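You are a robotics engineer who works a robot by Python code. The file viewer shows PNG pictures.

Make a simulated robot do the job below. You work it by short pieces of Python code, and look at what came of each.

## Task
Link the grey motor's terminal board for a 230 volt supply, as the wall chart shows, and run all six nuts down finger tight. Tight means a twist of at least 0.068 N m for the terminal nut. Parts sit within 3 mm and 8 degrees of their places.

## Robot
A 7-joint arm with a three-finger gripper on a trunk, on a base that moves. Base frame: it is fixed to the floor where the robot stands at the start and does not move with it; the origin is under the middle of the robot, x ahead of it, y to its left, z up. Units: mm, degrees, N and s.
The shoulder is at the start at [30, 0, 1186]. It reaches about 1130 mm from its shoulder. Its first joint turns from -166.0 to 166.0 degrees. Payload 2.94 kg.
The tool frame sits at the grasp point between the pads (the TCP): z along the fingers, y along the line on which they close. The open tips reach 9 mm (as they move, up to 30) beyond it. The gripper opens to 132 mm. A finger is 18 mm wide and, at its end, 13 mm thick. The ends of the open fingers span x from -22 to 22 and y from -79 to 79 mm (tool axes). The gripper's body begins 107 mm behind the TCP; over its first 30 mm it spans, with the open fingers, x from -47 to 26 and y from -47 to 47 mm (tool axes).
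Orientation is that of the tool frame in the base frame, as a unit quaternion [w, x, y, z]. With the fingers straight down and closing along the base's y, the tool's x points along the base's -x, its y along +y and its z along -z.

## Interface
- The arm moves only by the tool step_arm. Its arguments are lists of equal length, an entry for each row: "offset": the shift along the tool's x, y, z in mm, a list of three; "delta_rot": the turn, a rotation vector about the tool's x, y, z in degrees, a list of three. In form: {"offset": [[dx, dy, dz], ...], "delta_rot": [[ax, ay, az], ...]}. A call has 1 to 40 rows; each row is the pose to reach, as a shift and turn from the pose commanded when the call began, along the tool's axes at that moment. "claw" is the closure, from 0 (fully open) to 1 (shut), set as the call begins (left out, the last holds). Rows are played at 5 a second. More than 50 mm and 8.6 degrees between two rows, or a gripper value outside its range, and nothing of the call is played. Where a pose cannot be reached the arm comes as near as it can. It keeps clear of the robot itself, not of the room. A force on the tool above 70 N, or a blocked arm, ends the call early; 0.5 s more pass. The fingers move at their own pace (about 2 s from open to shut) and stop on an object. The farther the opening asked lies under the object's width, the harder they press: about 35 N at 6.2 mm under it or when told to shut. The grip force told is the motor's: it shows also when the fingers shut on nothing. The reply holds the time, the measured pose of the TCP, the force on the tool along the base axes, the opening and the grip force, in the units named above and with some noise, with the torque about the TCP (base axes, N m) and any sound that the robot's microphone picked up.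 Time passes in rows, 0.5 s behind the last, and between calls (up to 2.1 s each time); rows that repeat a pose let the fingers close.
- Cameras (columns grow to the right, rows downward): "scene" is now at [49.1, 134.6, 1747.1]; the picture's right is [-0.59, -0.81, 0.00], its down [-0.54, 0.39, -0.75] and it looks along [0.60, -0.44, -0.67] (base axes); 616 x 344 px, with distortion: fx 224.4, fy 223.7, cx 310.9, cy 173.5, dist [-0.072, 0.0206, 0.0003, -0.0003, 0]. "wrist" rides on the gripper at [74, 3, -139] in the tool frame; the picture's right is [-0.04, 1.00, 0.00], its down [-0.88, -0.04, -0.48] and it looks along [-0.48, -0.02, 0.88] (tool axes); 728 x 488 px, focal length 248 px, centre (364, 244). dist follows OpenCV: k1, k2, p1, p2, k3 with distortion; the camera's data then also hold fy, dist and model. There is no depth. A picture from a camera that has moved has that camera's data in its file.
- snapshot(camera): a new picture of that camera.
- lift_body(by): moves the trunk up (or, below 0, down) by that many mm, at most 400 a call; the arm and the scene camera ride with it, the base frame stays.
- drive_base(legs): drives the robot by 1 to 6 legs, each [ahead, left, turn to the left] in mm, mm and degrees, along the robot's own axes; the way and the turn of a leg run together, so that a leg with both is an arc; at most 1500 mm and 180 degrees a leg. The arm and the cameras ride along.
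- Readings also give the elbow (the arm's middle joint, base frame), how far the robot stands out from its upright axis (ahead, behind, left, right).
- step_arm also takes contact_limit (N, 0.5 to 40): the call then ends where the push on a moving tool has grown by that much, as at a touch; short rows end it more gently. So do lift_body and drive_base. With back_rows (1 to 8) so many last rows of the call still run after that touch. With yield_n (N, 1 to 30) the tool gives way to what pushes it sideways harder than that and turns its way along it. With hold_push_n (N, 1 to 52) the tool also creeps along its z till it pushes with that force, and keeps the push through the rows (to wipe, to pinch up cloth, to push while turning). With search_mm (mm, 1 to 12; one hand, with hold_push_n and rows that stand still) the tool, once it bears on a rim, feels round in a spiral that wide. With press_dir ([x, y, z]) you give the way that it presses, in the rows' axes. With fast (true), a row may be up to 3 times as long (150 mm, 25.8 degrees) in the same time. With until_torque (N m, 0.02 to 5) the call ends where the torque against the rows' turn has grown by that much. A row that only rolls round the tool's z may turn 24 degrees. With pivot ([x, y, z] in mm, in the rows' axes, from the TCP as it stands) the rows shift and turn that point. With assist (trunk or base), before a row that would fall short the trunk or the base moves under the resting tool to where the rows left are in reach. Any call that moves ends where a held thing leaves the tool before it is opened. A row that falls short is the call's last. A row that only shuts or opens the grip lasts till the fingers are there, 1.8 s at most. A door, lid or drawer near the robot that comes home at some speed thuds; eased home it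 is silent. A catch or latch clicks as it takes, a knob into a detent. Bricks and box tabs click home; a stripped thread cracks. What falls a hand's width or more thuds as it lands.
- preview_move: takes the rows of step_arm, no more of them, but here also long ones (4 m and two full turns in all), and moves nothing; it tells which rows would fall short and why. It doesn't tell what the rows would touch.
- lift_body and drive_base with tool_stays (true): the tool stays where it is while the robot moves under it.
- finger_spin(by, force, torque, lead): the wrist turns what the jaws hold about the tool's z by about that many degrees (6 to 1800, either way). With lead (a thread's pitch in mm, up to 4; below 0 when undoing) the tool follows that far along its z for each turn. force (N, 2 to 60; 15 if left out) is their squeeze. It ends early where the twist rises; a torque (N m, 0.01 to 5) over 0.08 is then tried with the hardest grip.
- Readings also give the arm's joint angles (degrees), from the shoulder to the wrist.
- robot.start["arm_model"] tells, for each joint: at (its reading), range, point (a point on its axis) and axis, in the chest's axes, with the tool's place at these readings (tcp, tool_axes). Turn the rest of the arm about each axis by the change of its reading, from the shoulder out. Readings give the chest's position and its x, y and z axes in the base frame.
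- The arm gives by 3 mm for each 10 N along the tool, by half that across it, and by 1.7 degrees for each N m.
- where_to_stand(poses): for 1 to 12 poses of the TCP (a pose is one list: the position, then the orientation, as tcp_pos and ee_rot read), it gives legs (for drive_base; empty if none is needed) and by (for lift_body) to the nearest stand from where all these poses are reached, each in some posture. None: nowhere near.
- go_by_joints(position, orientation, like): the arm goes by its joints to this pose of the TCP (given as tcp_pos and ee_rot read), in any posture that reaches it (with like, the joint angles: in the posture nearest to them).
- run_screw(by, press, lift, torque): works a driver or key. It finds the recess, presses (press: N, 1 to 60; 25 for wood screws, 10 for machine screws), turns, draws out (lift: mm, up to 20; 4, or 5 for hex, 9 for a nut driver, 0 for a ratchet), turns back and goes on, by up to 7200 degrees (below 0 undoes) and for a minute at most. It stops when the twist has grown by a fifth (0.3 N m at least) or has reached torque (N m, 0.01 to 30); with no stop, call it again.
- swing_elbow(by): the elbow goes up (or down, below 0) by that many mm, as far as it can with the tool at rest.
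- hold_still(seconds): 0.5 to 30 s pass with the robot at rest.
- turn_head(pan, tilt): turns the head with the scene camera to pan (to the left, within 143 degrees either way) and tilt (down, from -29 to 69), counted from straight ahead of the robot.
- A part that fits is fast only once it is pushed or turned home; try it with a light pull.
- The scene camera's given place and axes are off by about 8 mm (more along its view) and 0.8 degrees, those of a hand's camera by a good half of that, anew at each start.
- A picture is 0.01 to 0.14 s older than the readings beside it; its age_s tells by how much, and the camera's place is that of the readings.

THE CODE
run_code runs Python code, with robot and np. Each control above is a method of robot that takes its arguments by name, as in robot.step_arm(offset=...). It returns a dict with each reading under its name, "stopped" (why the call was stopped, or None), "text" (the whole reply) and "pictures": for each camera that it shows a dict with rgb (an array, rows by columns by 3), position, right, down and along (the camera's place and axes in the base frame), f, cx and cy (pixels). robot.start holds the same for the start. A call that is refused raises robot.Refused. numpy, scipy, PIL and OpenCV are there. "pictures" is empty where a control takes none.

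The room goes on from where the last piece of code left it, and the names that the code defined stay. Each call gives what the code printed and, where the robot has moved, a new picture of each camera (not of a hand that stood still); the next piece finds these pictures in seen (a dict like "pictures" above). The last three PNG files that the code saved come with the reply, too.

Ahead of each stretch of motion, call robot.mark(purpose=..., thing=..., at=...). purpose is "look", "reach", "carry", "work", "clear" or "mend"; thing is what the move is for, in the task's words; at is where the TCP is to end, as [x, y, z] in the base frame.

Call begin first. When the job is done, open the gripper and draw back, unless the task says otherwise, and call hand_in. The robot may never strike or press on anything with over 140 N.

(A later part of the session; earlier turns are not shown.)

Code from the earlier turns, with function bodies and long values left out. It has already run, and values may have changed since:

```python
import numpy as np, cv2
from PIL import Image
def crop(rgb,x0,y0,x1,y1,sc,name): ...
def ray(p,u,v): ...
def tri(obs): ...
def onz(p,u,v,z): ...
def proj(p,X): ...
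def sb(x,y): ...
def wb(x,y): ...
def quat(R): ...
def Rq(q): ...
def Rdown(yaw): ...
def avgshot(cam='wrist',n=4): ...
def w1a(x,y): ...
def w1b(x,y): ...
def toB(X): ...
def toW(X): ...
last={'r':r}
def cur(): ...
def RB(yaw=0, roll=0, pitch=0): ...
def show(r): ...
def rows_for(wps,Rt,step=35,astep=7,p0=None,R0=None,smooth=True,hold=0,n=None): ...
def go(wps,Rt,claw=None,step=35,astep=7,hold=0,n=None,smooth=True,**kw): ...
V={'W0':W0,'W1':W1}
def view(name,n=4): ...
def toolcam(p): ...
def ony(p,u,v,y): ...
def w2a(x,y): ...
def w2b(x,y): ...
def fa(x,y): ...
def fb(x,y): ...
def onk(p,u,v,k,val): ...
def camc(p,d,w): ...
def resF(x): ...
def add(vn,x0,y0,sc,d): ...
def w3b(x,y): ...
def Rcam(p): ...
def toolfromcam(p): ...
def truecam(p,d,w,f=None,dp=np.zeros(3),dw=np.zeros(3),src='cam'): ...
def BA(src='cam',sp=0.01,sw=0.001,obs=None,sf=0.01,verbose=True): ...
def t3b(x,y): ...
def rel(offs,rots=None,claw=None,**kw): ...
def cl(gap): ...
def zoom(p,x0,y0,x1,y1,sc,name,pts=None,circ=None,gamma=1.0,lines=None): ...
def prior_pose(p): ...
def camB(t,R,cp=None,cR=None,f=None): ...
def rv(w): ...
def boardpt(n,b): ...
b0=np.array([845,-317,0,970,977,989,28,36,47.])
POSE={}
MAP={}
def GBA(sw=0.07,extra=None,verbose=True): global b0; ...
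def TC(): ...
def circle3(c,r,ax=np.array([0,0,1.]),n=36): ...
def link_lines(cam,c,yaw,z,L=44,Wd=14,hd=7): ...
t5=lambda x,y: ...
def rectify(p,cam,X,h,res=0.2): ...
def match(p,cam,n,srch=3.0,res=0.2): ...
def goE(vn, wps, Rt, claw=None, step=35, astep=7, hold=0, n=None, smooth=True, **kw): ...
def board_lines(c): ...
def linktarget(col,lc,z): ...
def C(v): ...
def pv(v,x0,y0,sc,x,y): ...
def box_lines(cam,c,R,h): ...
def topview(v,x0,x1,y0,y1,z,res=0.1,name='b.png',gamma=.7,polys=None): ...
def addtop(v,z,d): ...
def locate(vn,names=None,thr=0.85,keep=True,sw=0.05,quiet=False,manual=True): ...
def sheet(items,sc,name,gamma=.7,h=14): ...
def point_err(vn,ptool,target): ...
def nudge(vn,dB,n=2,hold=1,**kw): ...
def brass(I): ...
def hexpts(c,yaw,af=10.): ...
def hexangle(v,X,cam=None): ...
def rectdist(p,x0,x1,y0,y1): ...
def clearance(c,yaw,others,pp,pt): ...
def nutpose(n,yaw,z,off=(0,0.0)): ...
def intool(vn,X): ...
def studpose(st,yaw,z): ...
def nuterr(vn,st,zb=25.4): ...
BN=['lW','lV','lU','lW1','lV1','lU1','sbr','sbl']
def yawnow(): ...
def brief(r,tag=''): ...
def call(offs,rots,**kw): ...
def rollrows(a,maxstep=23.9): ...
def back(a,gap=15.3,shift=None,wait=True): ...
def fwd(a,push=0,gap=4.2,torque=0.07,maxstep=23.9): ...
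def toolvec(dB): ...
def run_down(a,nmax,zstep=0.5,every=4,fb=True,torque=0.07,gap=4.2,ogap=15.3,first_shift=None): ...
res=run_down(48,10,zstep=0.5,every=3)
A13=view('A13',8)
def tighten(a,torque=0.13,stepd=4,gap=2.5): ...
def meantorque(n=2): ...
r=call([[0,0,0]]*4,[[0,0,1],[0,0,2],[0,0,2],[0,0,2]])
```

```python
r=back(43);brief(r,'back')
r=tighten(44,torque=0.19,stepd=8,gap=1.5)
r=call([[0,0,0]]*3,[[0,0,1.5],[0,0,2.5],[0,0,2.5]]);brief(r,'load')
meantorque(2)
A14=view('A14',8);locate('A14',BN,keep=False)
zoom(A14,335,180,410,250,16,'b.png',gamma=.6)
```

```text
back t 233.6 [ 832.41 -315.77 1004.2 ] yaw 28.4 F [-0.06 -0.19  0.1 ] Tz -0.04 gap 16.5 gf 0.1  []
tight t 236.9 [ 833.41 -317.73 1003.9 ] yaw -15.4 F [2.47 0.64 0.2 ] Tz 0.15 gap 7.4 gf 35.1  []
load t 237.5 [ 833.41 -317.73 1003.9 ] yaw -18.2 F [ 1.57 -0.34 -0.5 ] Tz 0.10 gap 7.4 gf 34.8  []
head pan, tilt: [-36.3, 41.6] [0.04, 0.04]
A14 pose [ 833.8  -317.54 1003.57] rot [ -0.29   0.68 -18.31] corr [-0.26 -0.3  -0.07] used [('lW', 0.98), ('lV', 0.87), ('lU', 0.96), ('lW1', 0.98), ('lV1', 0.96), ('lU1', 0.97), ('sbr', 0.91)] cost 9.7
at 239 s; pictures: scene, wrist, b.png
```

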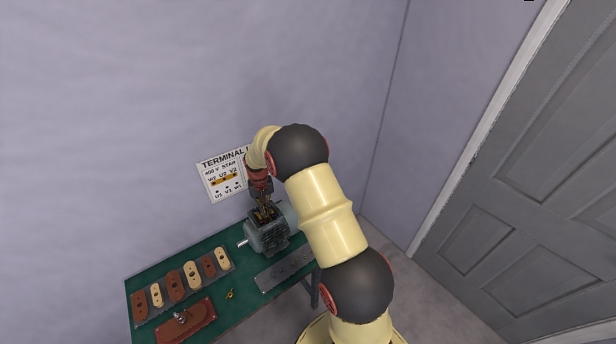

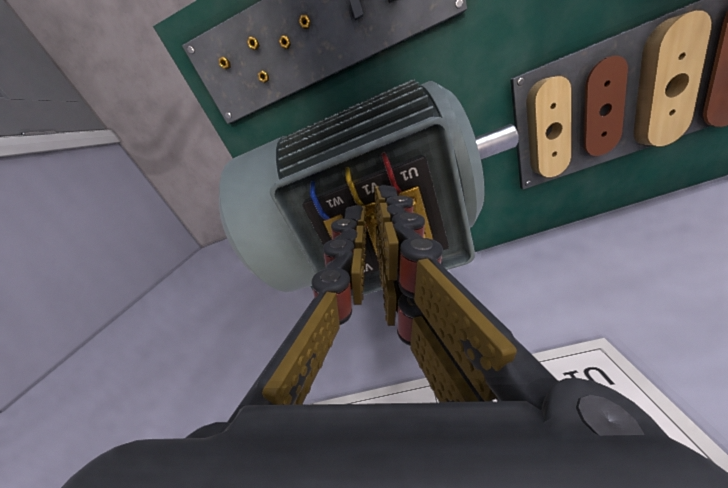

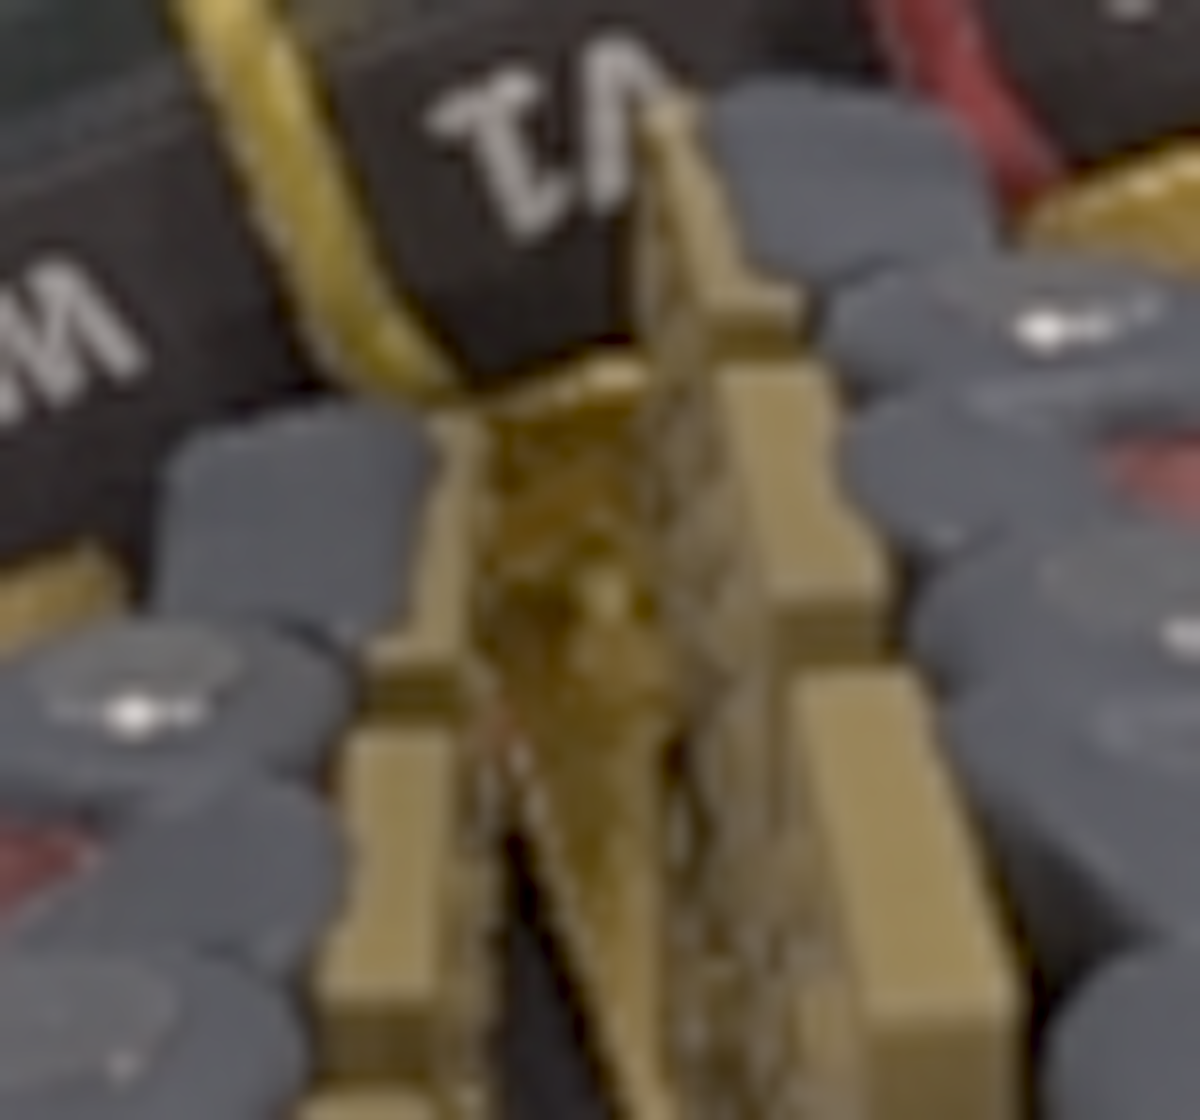

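```python
robot.mark(purpose="clear",thing="first nut",at=toW([832,-317,1030]).tolist())
r=call([[0,0,0],[0,0,-6],[0,0,-16],[0,0,-28]],[[0,0,0],[0,0,-2],[0,0,-2],[0,0,0]],claw=cl(16));brief(r)
A15=view('A15',8);locate('A15',BN,keep=False)
zoom(A15,320,160,430,260,12,'a.png',gamma=.6)
def to_nut(vn,n,yaw,label):
    tg=nutpose(n,yaw,815,off=(0.4,0.2))
    robot.mark(purpose="reach",thing=label,at=toW([tg[0],tg[1],800.6]).tolist())
    t=POSE[vn][0]
    return goE(vn,[[t[0]-25,t[1],1045],[735,(t[1]+tg[1])/2,1040],[tg[0],tg[1],960],tg],RB(yaw),step=45,hold=2)
r=to_nut('A15','n5',-48.2,'second nut')
B1=view('B1',8);locate('B1',['sbr','sbl','sfr','sfl'],keep=False);print(intool('B1',MAP['n5']))
zoom(B1,335,180,410,250,16,'b.png',gamma=.6,lines=[proj(C('B1'),hexpts(MAP['n5'],11.8))])
```

```text
t 240.2 [ 832.73 -318.99 1031.7 ] yaw -18.4 F [-0.36  0.21  0.5 ] Tz 0.00 gap 16.3 gf 0.1  []
A15 pose [ 833.27 -317.79 1031.68] rot [ -0.42   0.62 -18.41] corr [ 0.02 -0.19  0.26] used [('lW', 0.97), ('lV', 0.98), ('lU', 0.97), ('lW1', 0.97), ('lV1', 0.97), ('lU1', 0.97), ('sbr', 0.87)] cost 2.4
t 242.8 B [ 664.19 -330.27  817.  ] rot [  0.35  -0.05 -48.05] F [ 0.29 -0.81  0.5 ] T [-0.03 -0.01  0.  ] gap 16.3 gf 0.0 stop None
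    ['mean force: [0.1, 0.1, -0.46]', "joints allow a turn about the tool's z of: [130.0, -200.0]"]
B1 pose [ 665.15 -329.26  815.94] rot [  0.41   0.04 -48.08] corr [-0.37  0.29 -0.35] used [('sfr', 0.94)] cost 0.8
[-1.12 -3.52 32.78]
at 243 s; pictures: scene, wrist, a.png, b.png
```

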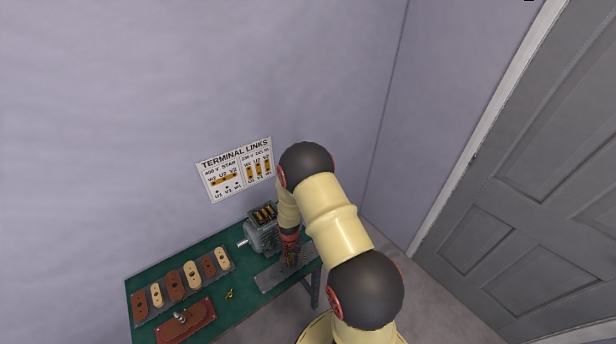

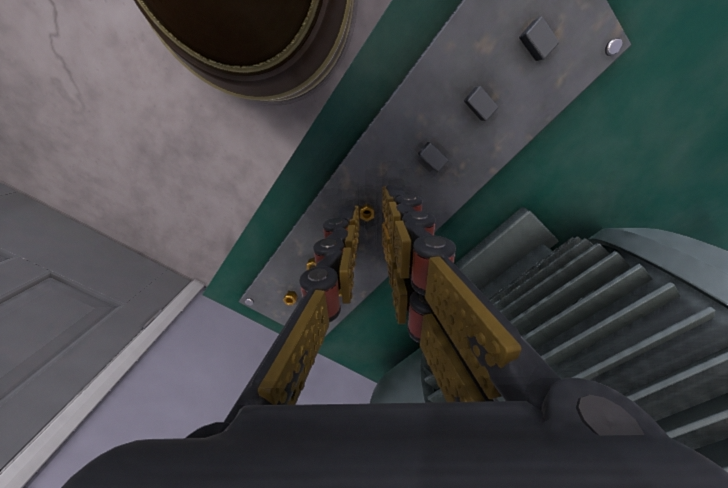

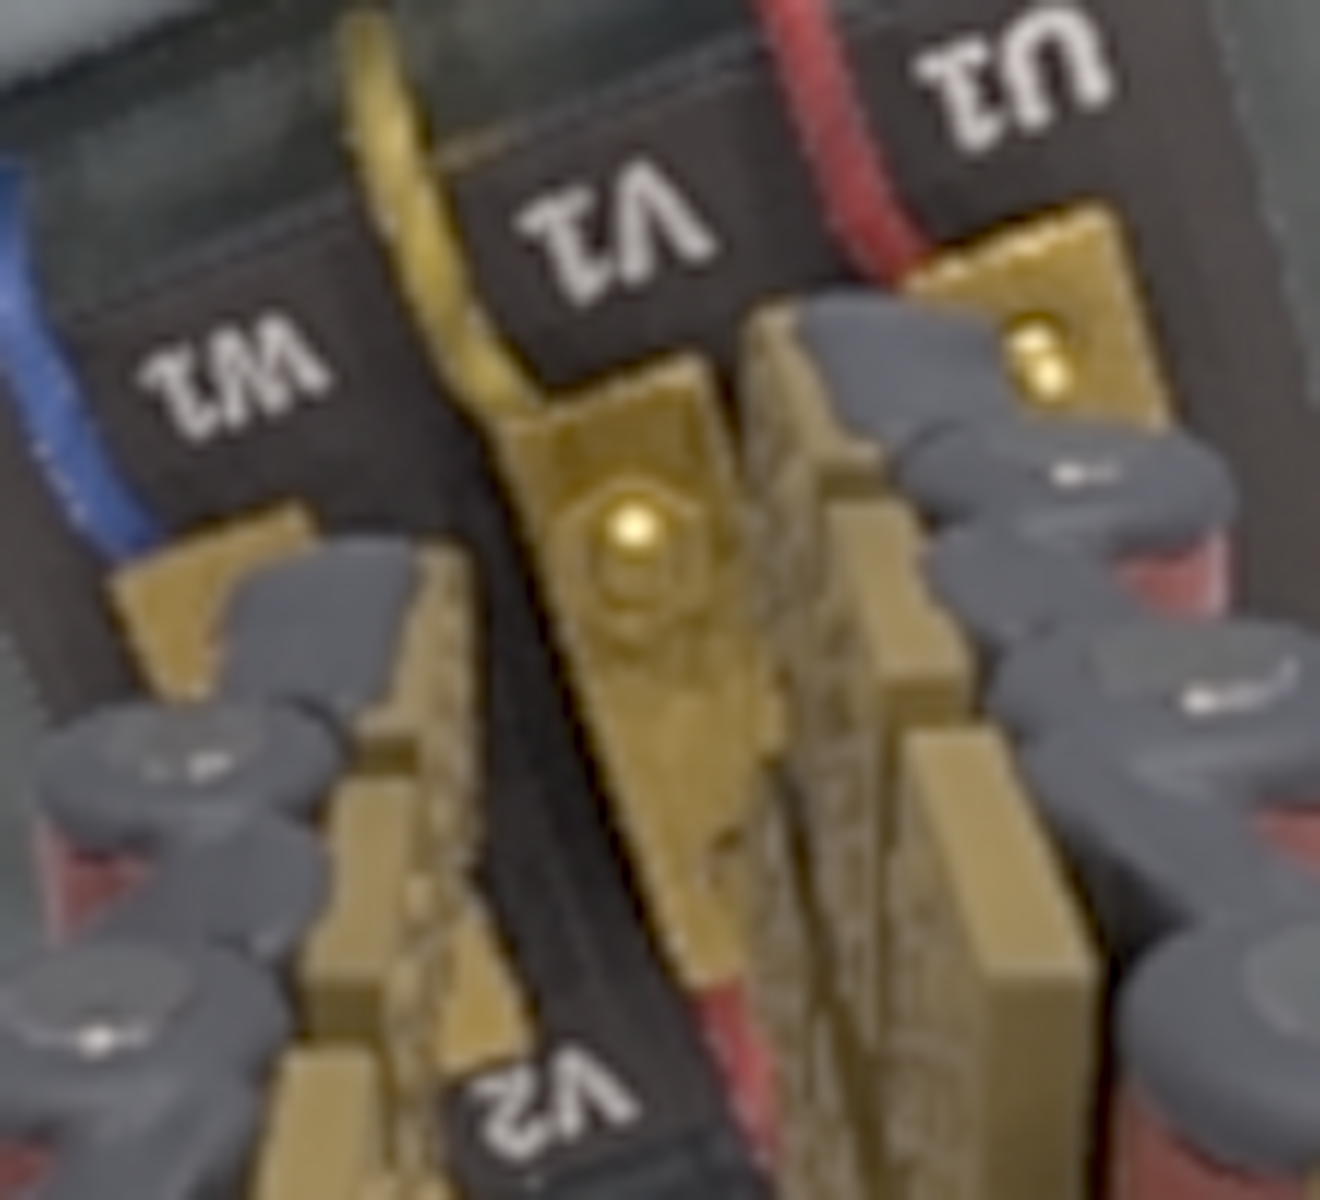

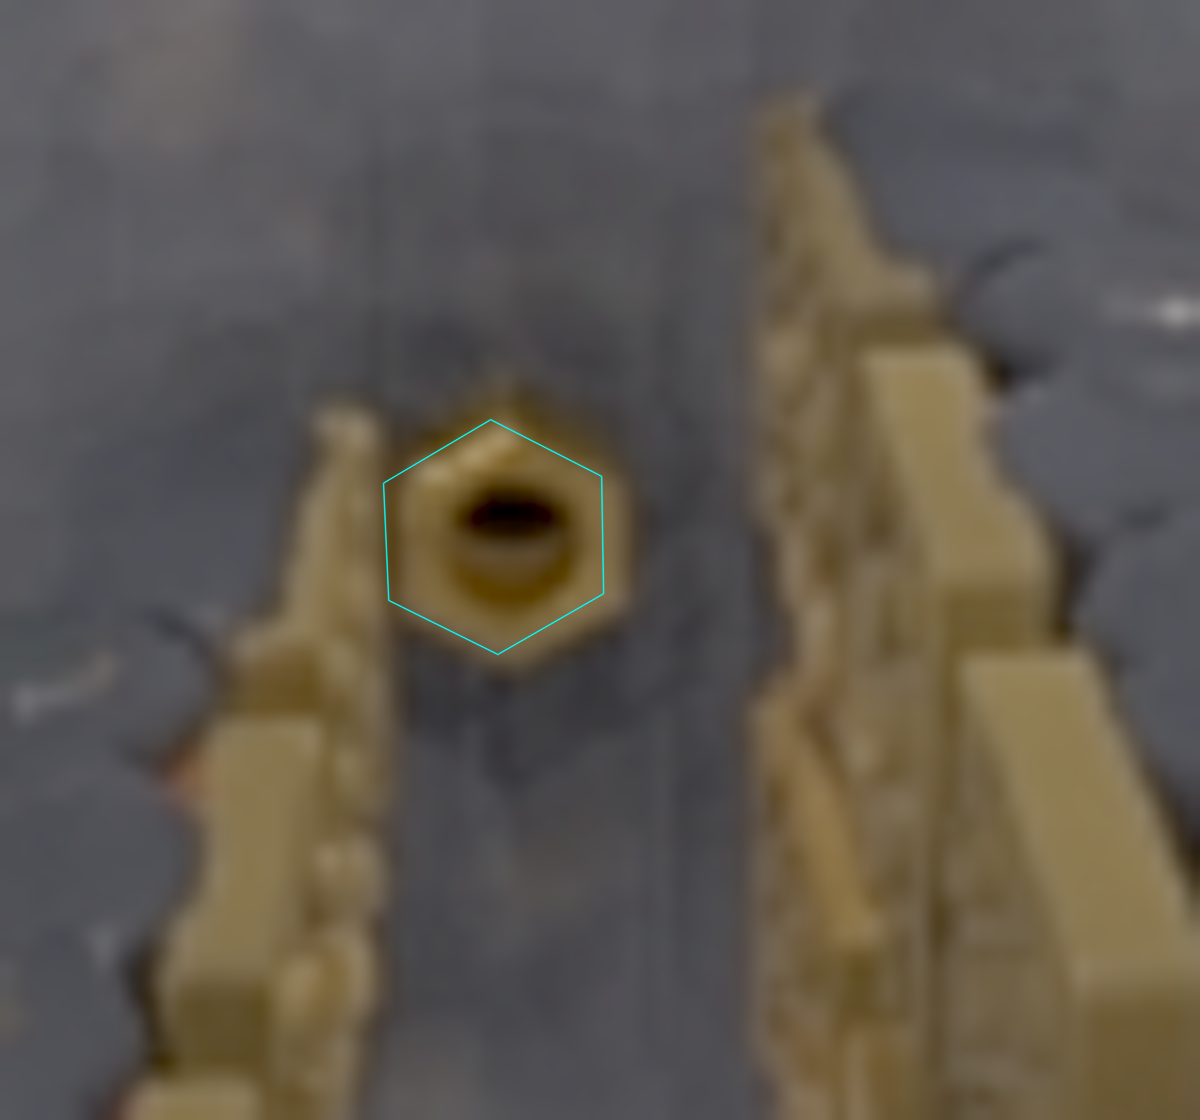

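```python
p=V['B1'];t,R=POSE['B1'];cam=camB(t,R)
print(t, intool('B1',MAP['n5']))
L=[np.array([proj(cam,q) for q in hexpts(MAP['n5'],-48.2)])]
zoom(p,325,170,420,260,10,'z.png')
print(last['r']['text'])
```

```text
[ 665.15 -329.26  815.94] [-1.12 -3.52 32.78]
time_s: 242.8
tcp_pos: [729.5, -134.4, 817.0]
ee_rot: [0.0, 0.276, 0.961, 0.003]
wrist_force: [0.5, -0.7, 0.5]
mean force: [0.1, 0.1, -0.46]
wrist_torque: [-0.03, -0.02, 0.0]
finger_gap: 16.3
grasp_force: 0.0
joint angles: [11.7, 15.2, 47.3, 100.1, 1.5, 17.0, 35.2]
elbow: [564.0, -151.5, 1469.2]
joints allow a turn about the tool's z of: [130.0, -200.0]
trunk travel left (down, up): [-250.0, 290.0]
robot x, y, heading: [253.4, -180.4, 16.3]
stands out: [521.0, 295.0, 270.0, 270.0]
chest position: [263.9, -179.9, 1184.5]
chest axes: [[0.96, 0.28, -0.0039], [-0.28, 0.96, -0.0002], [0.0037, 0.0013, 1.0]]
head pan, tilt: [-36.3, 41.6]
at 243 s; pictures: z.png
```

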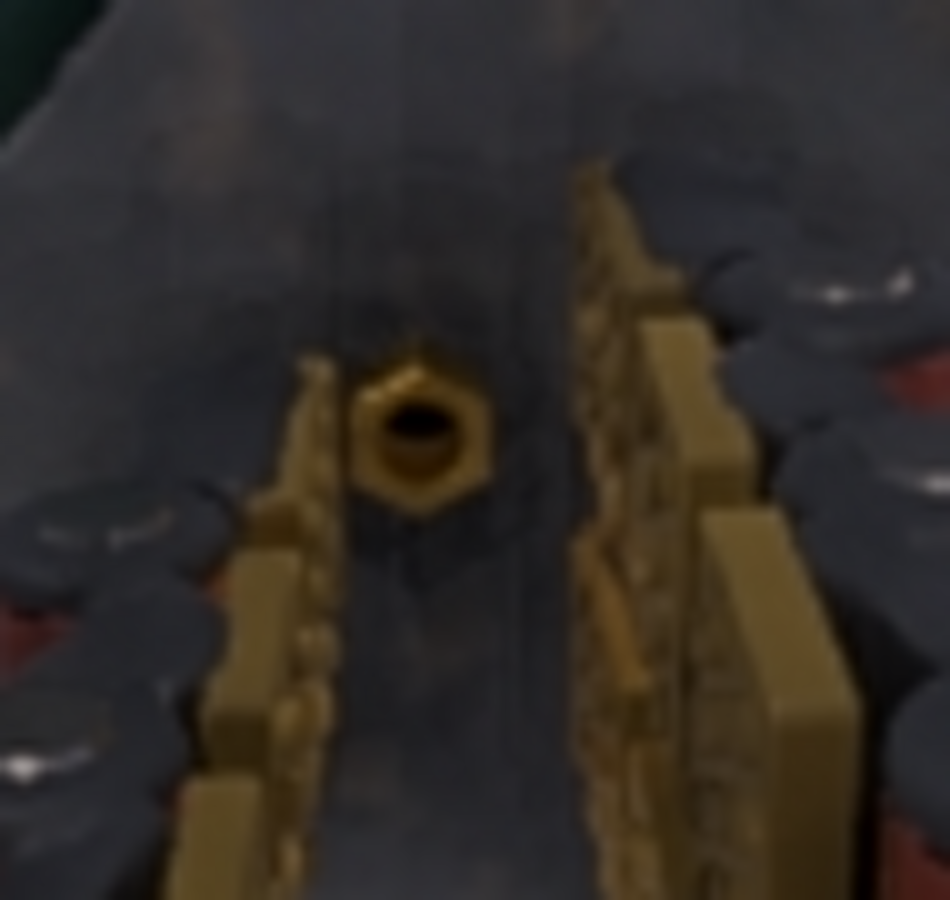

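```python
r=rel([[-1.3,-2.2,2],[-1.3,-2.2,9],[-1.3,-2.2,15.0],[-1.3,-2.2,15.0]])
view('B2');locate('B2',['sbr','sbl','sfr','sfl'],keep=False)
print(intool('B2',MAP['n5']))
cam=TC()
def nut_overlay(vn,c,file='z.png',yaw=0):
    L=[np.array([proj(TC(),q) for q in hexpts(np.array(c),yaw)])]
    zoom(V[vn],335,180,410,250,14,file,lines=L)
nut_overlay('B2',[0.4,0.2,17.6])
```

```text
t 243.7 B [ 664.01 -334.17  801.2 ] rot [  0.37   0.07 -48.05] F [ 0.25  0.87 -0.9 ] T [0.01 0.01 0.02] gap 16.3 gf 0.0 stop None
    ["joints allow a turn about the tool's z of: [130.0, -200.0]"]
B2 pose [ 664.9  -333.6   801.02] rot [  0.37   0.05 -48.01] corr [ 1.31  0.47 -0.42] used [('sfr', 0.94)] cost 3.8
[ 1.99 -0.32 17.89]
at 244 s; pictures: scene, wrist, z.png
```

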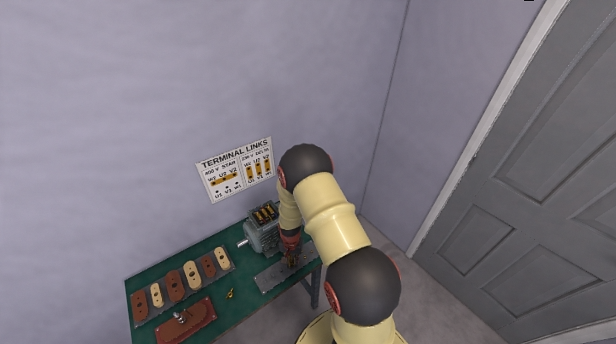

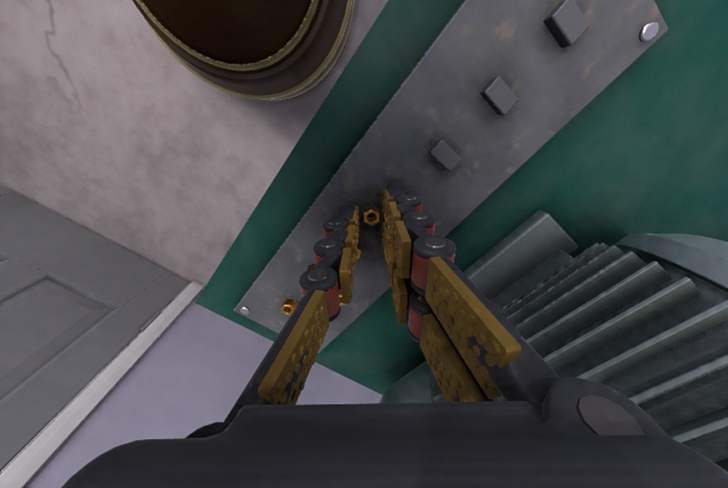

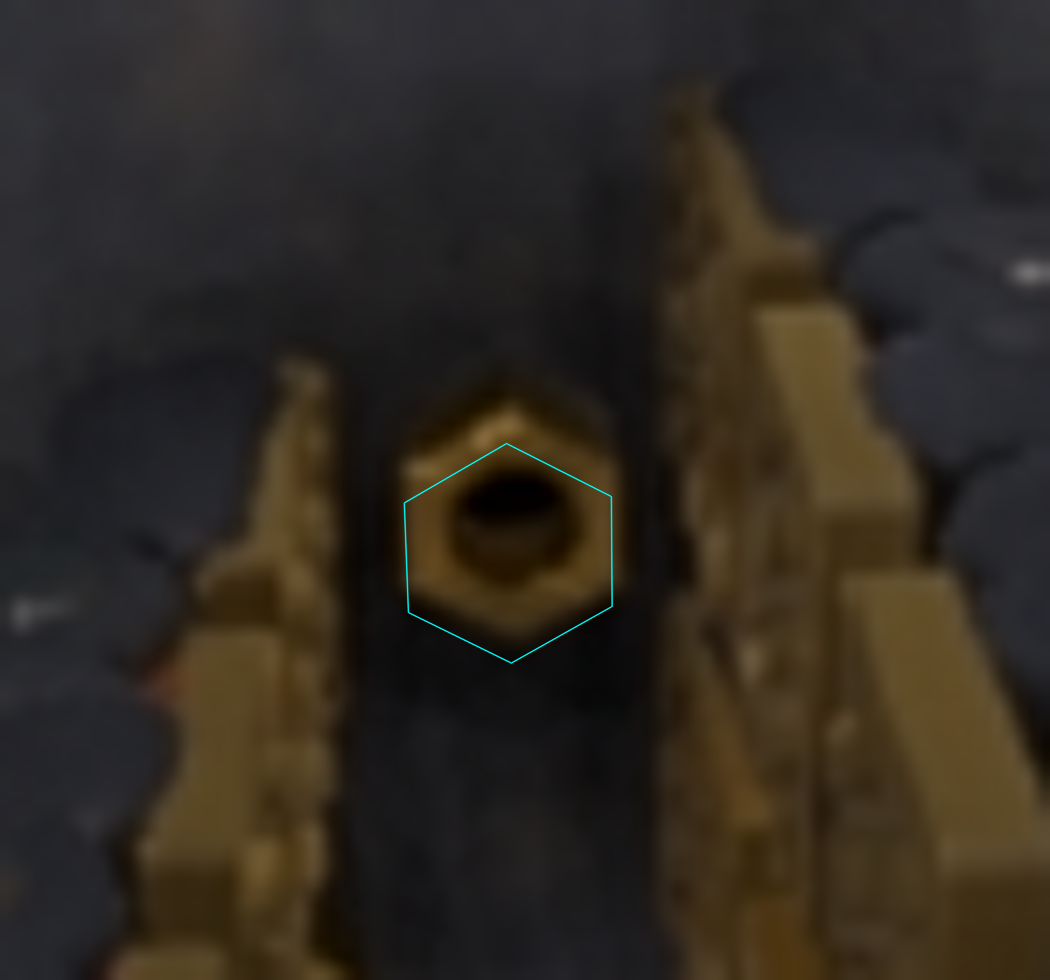

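```python
r=rel([[0.9,0,0.4]]*4,claw=cl(5.0))
view('B3');nut_overlay('B3',[0.5,0.95,17.4])
print(r['finger_gap'],r['grasp_force'])
```

```text
t 245.2 B [ 663.83 -333.7   800.9 ] rot [  0.37   0.07 -48.05] F [ 0.05 -0.54  2.4 ] T [0.01 0.02 0.02] gap 10.1 gf 19.5 stop None
    ['mean force: [0.53, 0.05, 1.86]', "joints allow a turn about the tool's z of: [130.0, -200.0]"]
10.1 19.5
at 245 s; pictures: scene, wrist, z.png
```

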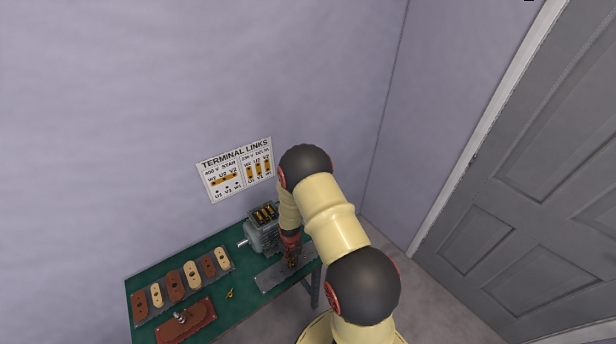

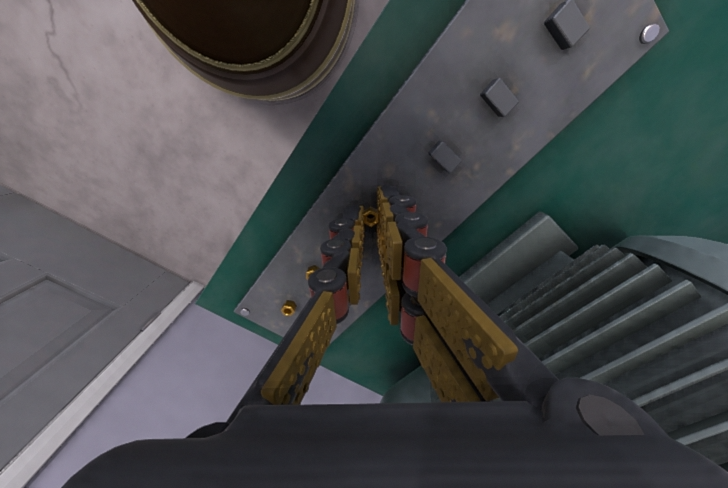

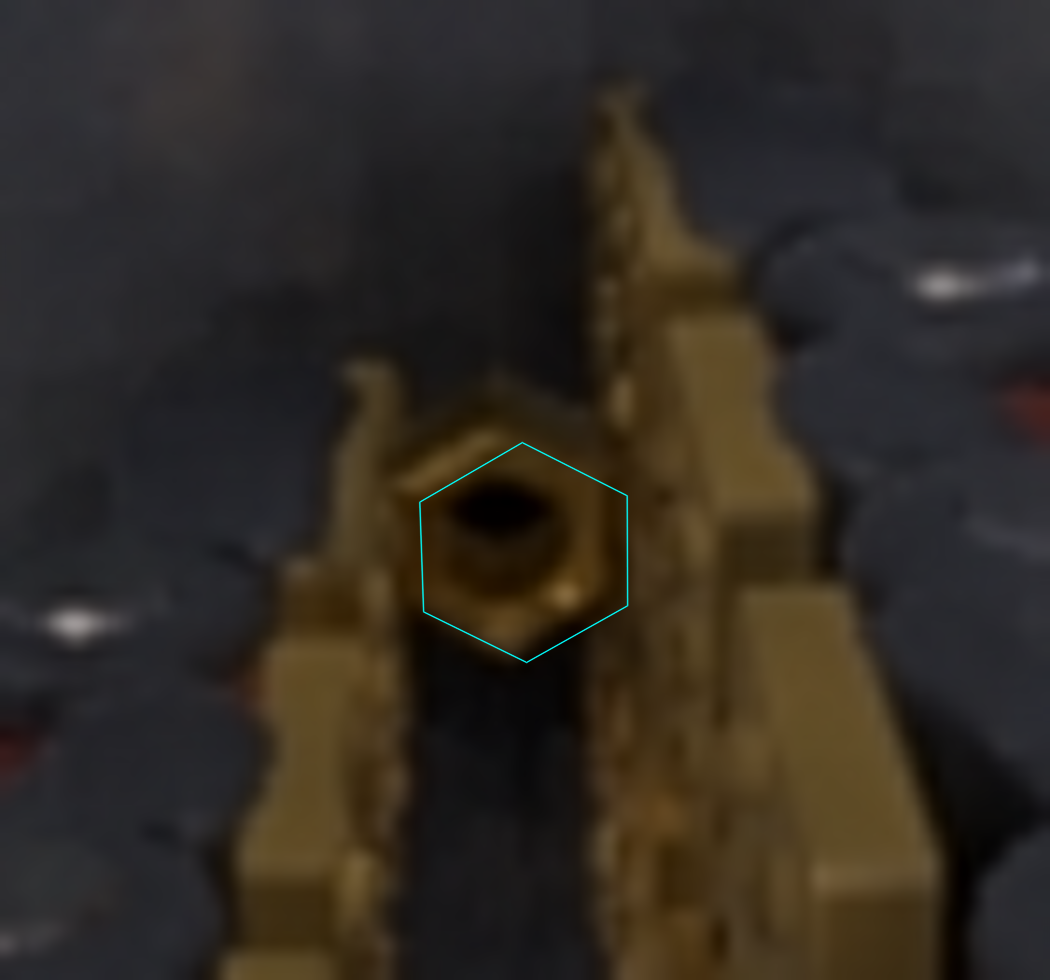

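```python
print([(k,V[k].get('gap')) for k in list(V)[-22:]])
def crop(vn,box=(345,190,400,242),sc=10,g=0.7):
    a=V[vn]['rgb'][box[1]:box[3],box[0]:box[2]].astype(np.float32)/255
    a=np.clip(cv2.resize(a,None,fx=sc,fy=sc,interpolation=cv2.INTER_CUBIC),0,1)**g
    a=(a*255).astype(np.uint8).copy();cv2.putText(a,vn,(5,25),0,0.8,(255,255,255),2);return a
ks=[k for k in list(V)[-22:] if V[k].get('gap') and V[k]['gap']<9][:3]
Image.fromarray(np.vstack([np.hstack([crop(k) for k in ks[:2]]),np.hstack([crop('B2'),crop('B3')])])).save('cmp.png')
```

```text
[('W49', 14.0), ('W50', 14.0), ('W51', 14.0), ('W52', 18.5), ('A1', 18.5), ('A2', 18.5), ('A3', 7.9), ('A4', 7.6), ('A5', 7.6), ('A6', 7.6), ('A7', 7.6), ('A8', 7.6), ('A9', 14.3), ('A10', 16.4), ('A11', 15.6), ('A12', 16.2), ('A13', 7.7), ('A14', 7.4), ('A15', 16.3), ('B1', 16.3), ('B2', 16.3), ('B3', 10.1)]
at 245 s; pictures: cmp.png
```

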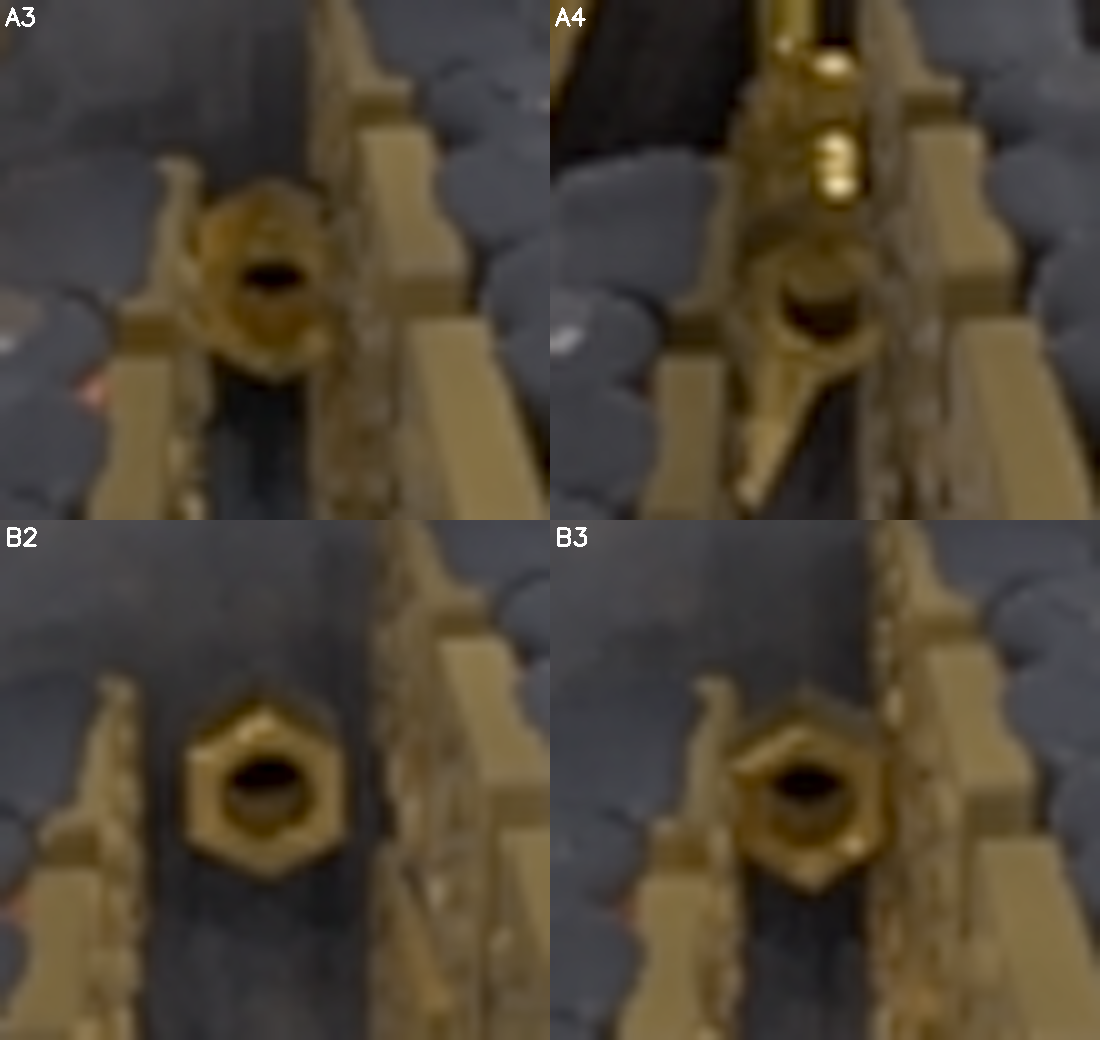

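```python
robot.mark(purpose="mend",thing="second nut",at=toW([663.3,-332.9,800.9]).tolist())
r=rel([[0,0,0],[1.3,0,-0.1],[1.3,0,-0.1]],claw=cl(14.0))
view('B4');nut_overlay('B4',[0.2,0.2,17.4])
```

```text
t 246.4 B [ 663.33 -333.66  799.9 ] rot [  0.25   0.08 -48.05] F [-0.51  0.04 -0.1 ] T [ 0.01 -0.03  0.02] gap 14.5 gf 0.0 stop None
    ["joints allow a turn about the tool's z of: [130.0, -200.0]"]
at 246 s; pictures: scene, wrist, z.png
```

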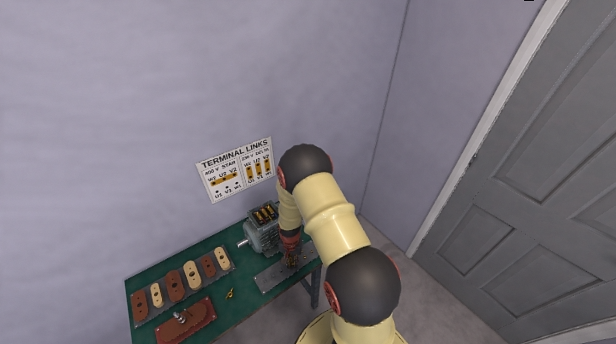

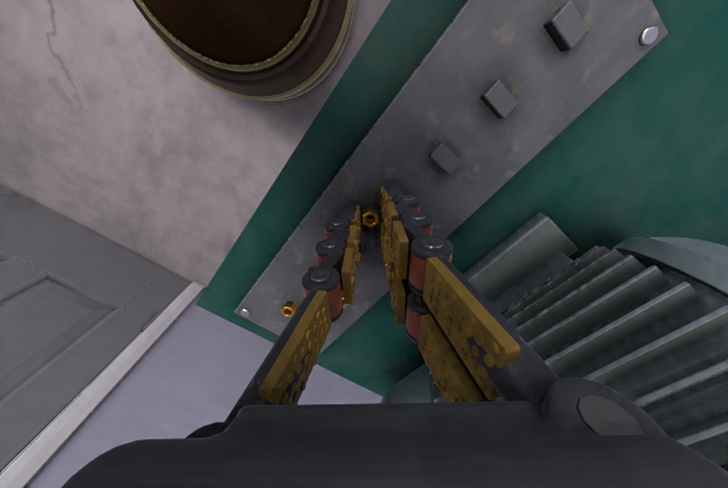

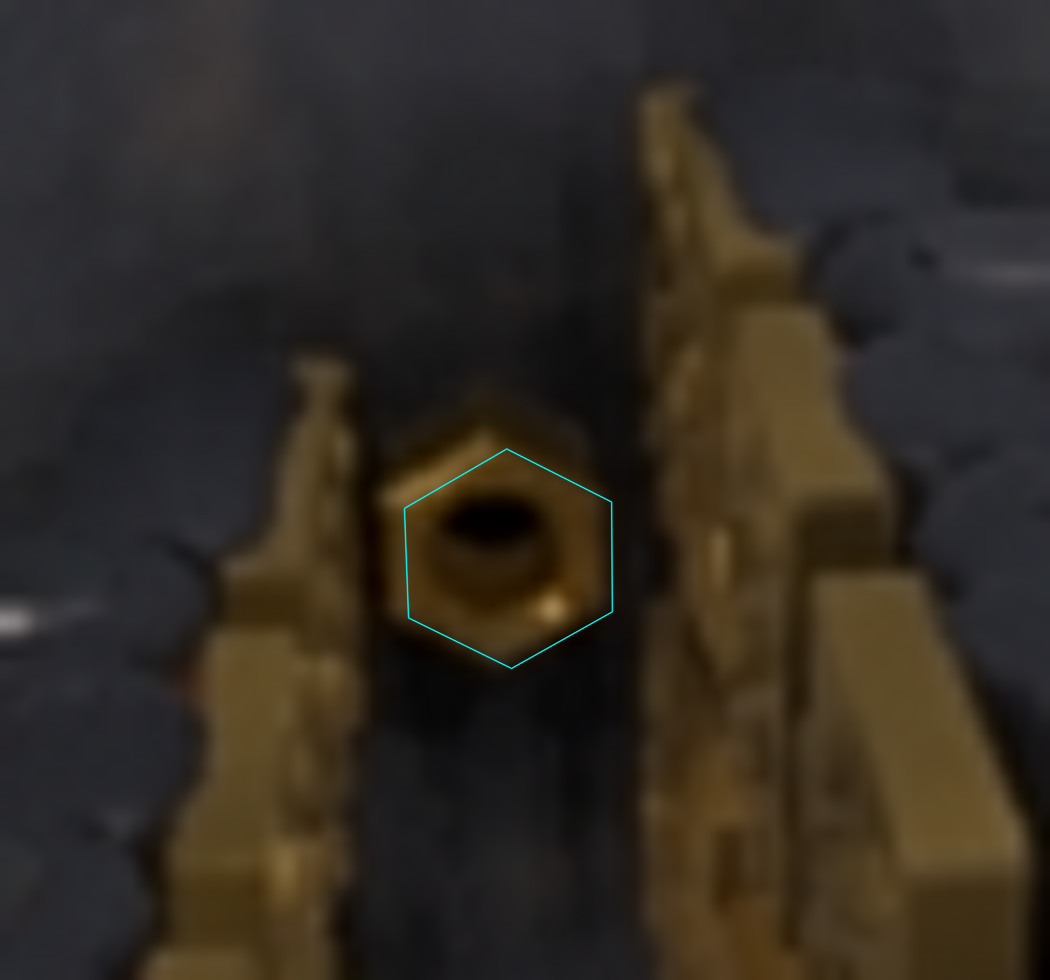

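```python
robot.mark(purpose="reach",thing="second nut",at=toW([663.0,-333.3,800.7]).tolist())
r=rel([[0.6,-0.2,0]]*4,claw=cl(5.0))
view('B5');nut_overlay('B5',[0.5,0.95,17.4])
```

```text
t 247.8 B [ 662.96 -332.41  799.  ] rot [  0.27   0.2  -48.16] F [0.23 0.45 0.5 ] T [-0.02 -0.03  0.02] gap 7.3 gf 24.7 stop None
    ['mean force: [0.15, 0.33, -0.17]', "joints allow a turn about the tool's z of: [130.0, -200.0]"]
at 248 s; pictures: scene, wrist, z.png
```

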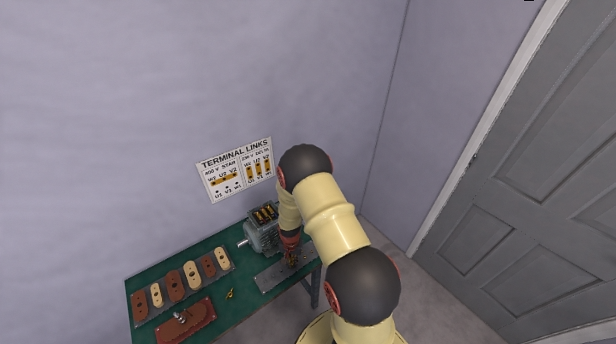

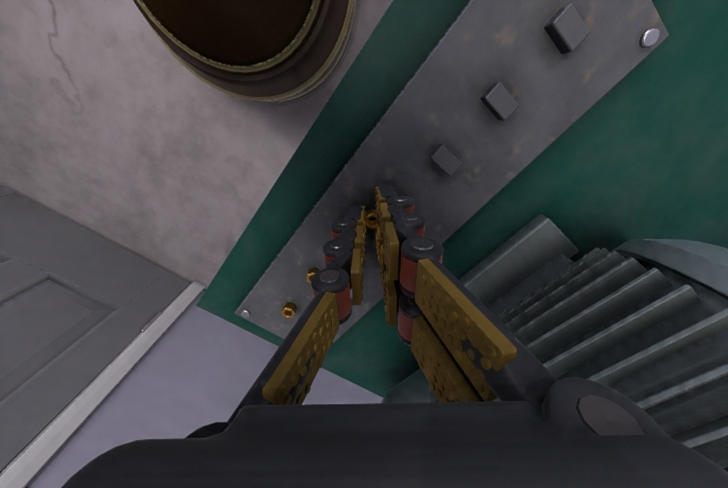

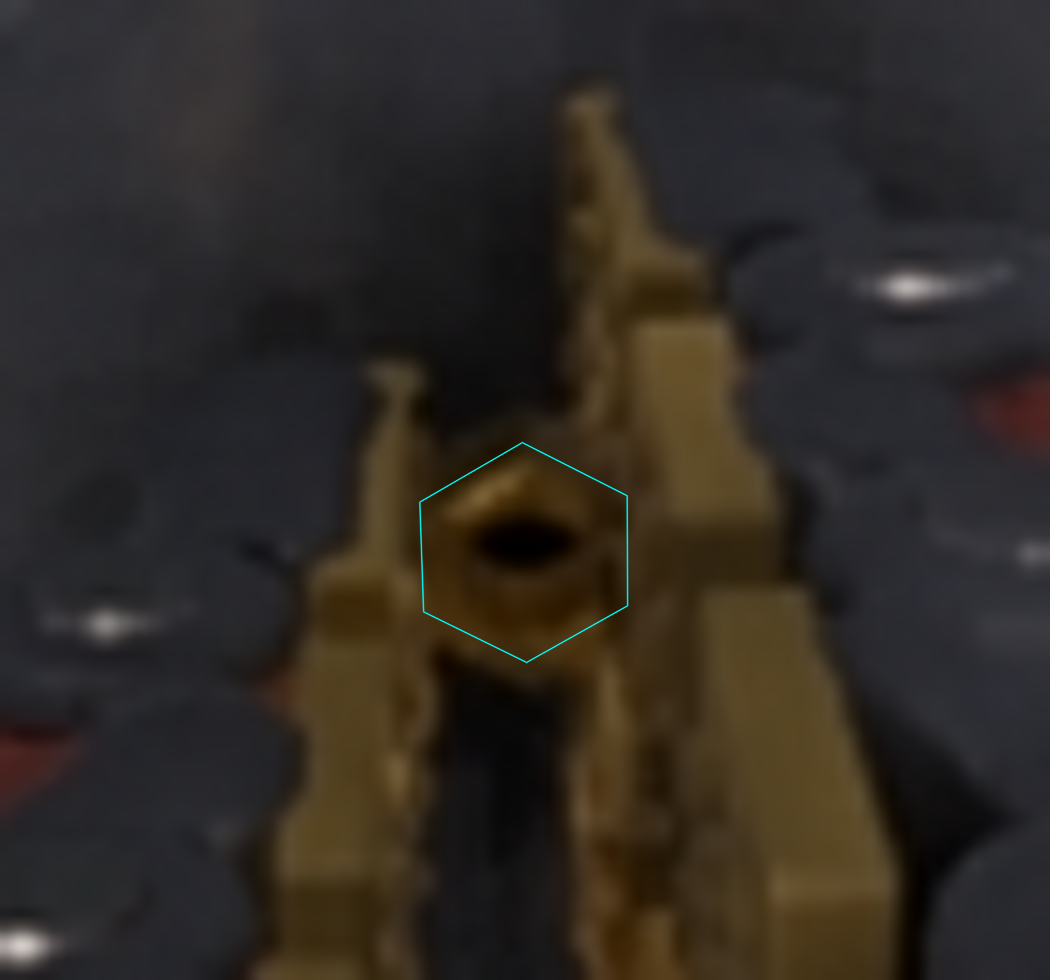

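```python
locate('B5',['sbr','sbl','sfr','sfl'],keep=False)
NO=np.array([0.4,0.95])
tg=studpose('U2',-68,1018)
robot.mark(purpose="carry",thing="second nut to stud U2",at=toW([tg[0],tg[1],1006]).tolist())
t=POSE['B5'][0]
print(tg)
```

```text
B5 pose [ 663.02 -332.24  799.28] rot [  0.23   0.23 -48.09] corr [ 0.16 -0.2   0.25] used [('sfr', 0.96)] cost 0.3
[ 860.38 -316.63 1018.  ]
at 248 s; pictures: none, as the robot has not moved
```

```python
r=goE('B5',[[t[0],t[1],900],[690,-328,1030],[800,-320,1052],[tg[0],tg[1],1046],tg],RB(-68),step=42,hold=2)
view('B6');locate('B6',BN,keep=False)
print('err',nuterr('B6','U2',24.5))
nut_overlay('B6',[0.4,0.95,16.8])
zoom(V['B6'],280,130,480,310,5,'z2.png',lines=board_lines(C('B6'),b0) if False else None,pts=[proj(C('B6'),boardpt(s,b0)) for s in ['U1','V1','W1','U2','V2','W2']])
```

```text
t 251.0 B [ 858.37 -315.21 1020.9 ] rot [  0.33  -0.29 -68.21] F [-0.47 -0.18  0.1 ] T [-0.03 -0.03 -0.04] gap 7.3 gf 24.5 stop None
    ['mean force: [0.42, -0.12, -0.4]', "joints allow a turn about the tool's z of: [110.0, -230.0]"]
B6 pose [ 857.62 -316.68 1020.65] rot [  0.27  -0.27 -68.14] corr [-0.9  -1.6  -0.05] used [('lW', 0.97), ('lV', 0.98), ('lU', 0.96), ('lW1', 0.97), ('lV1', 0.97), ('lU1', 0.96)] cost 5.5
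err [ 2.61  0.03 -7.99]
at 251 s; pictures: scene, wrist, z.png, z2.png
```

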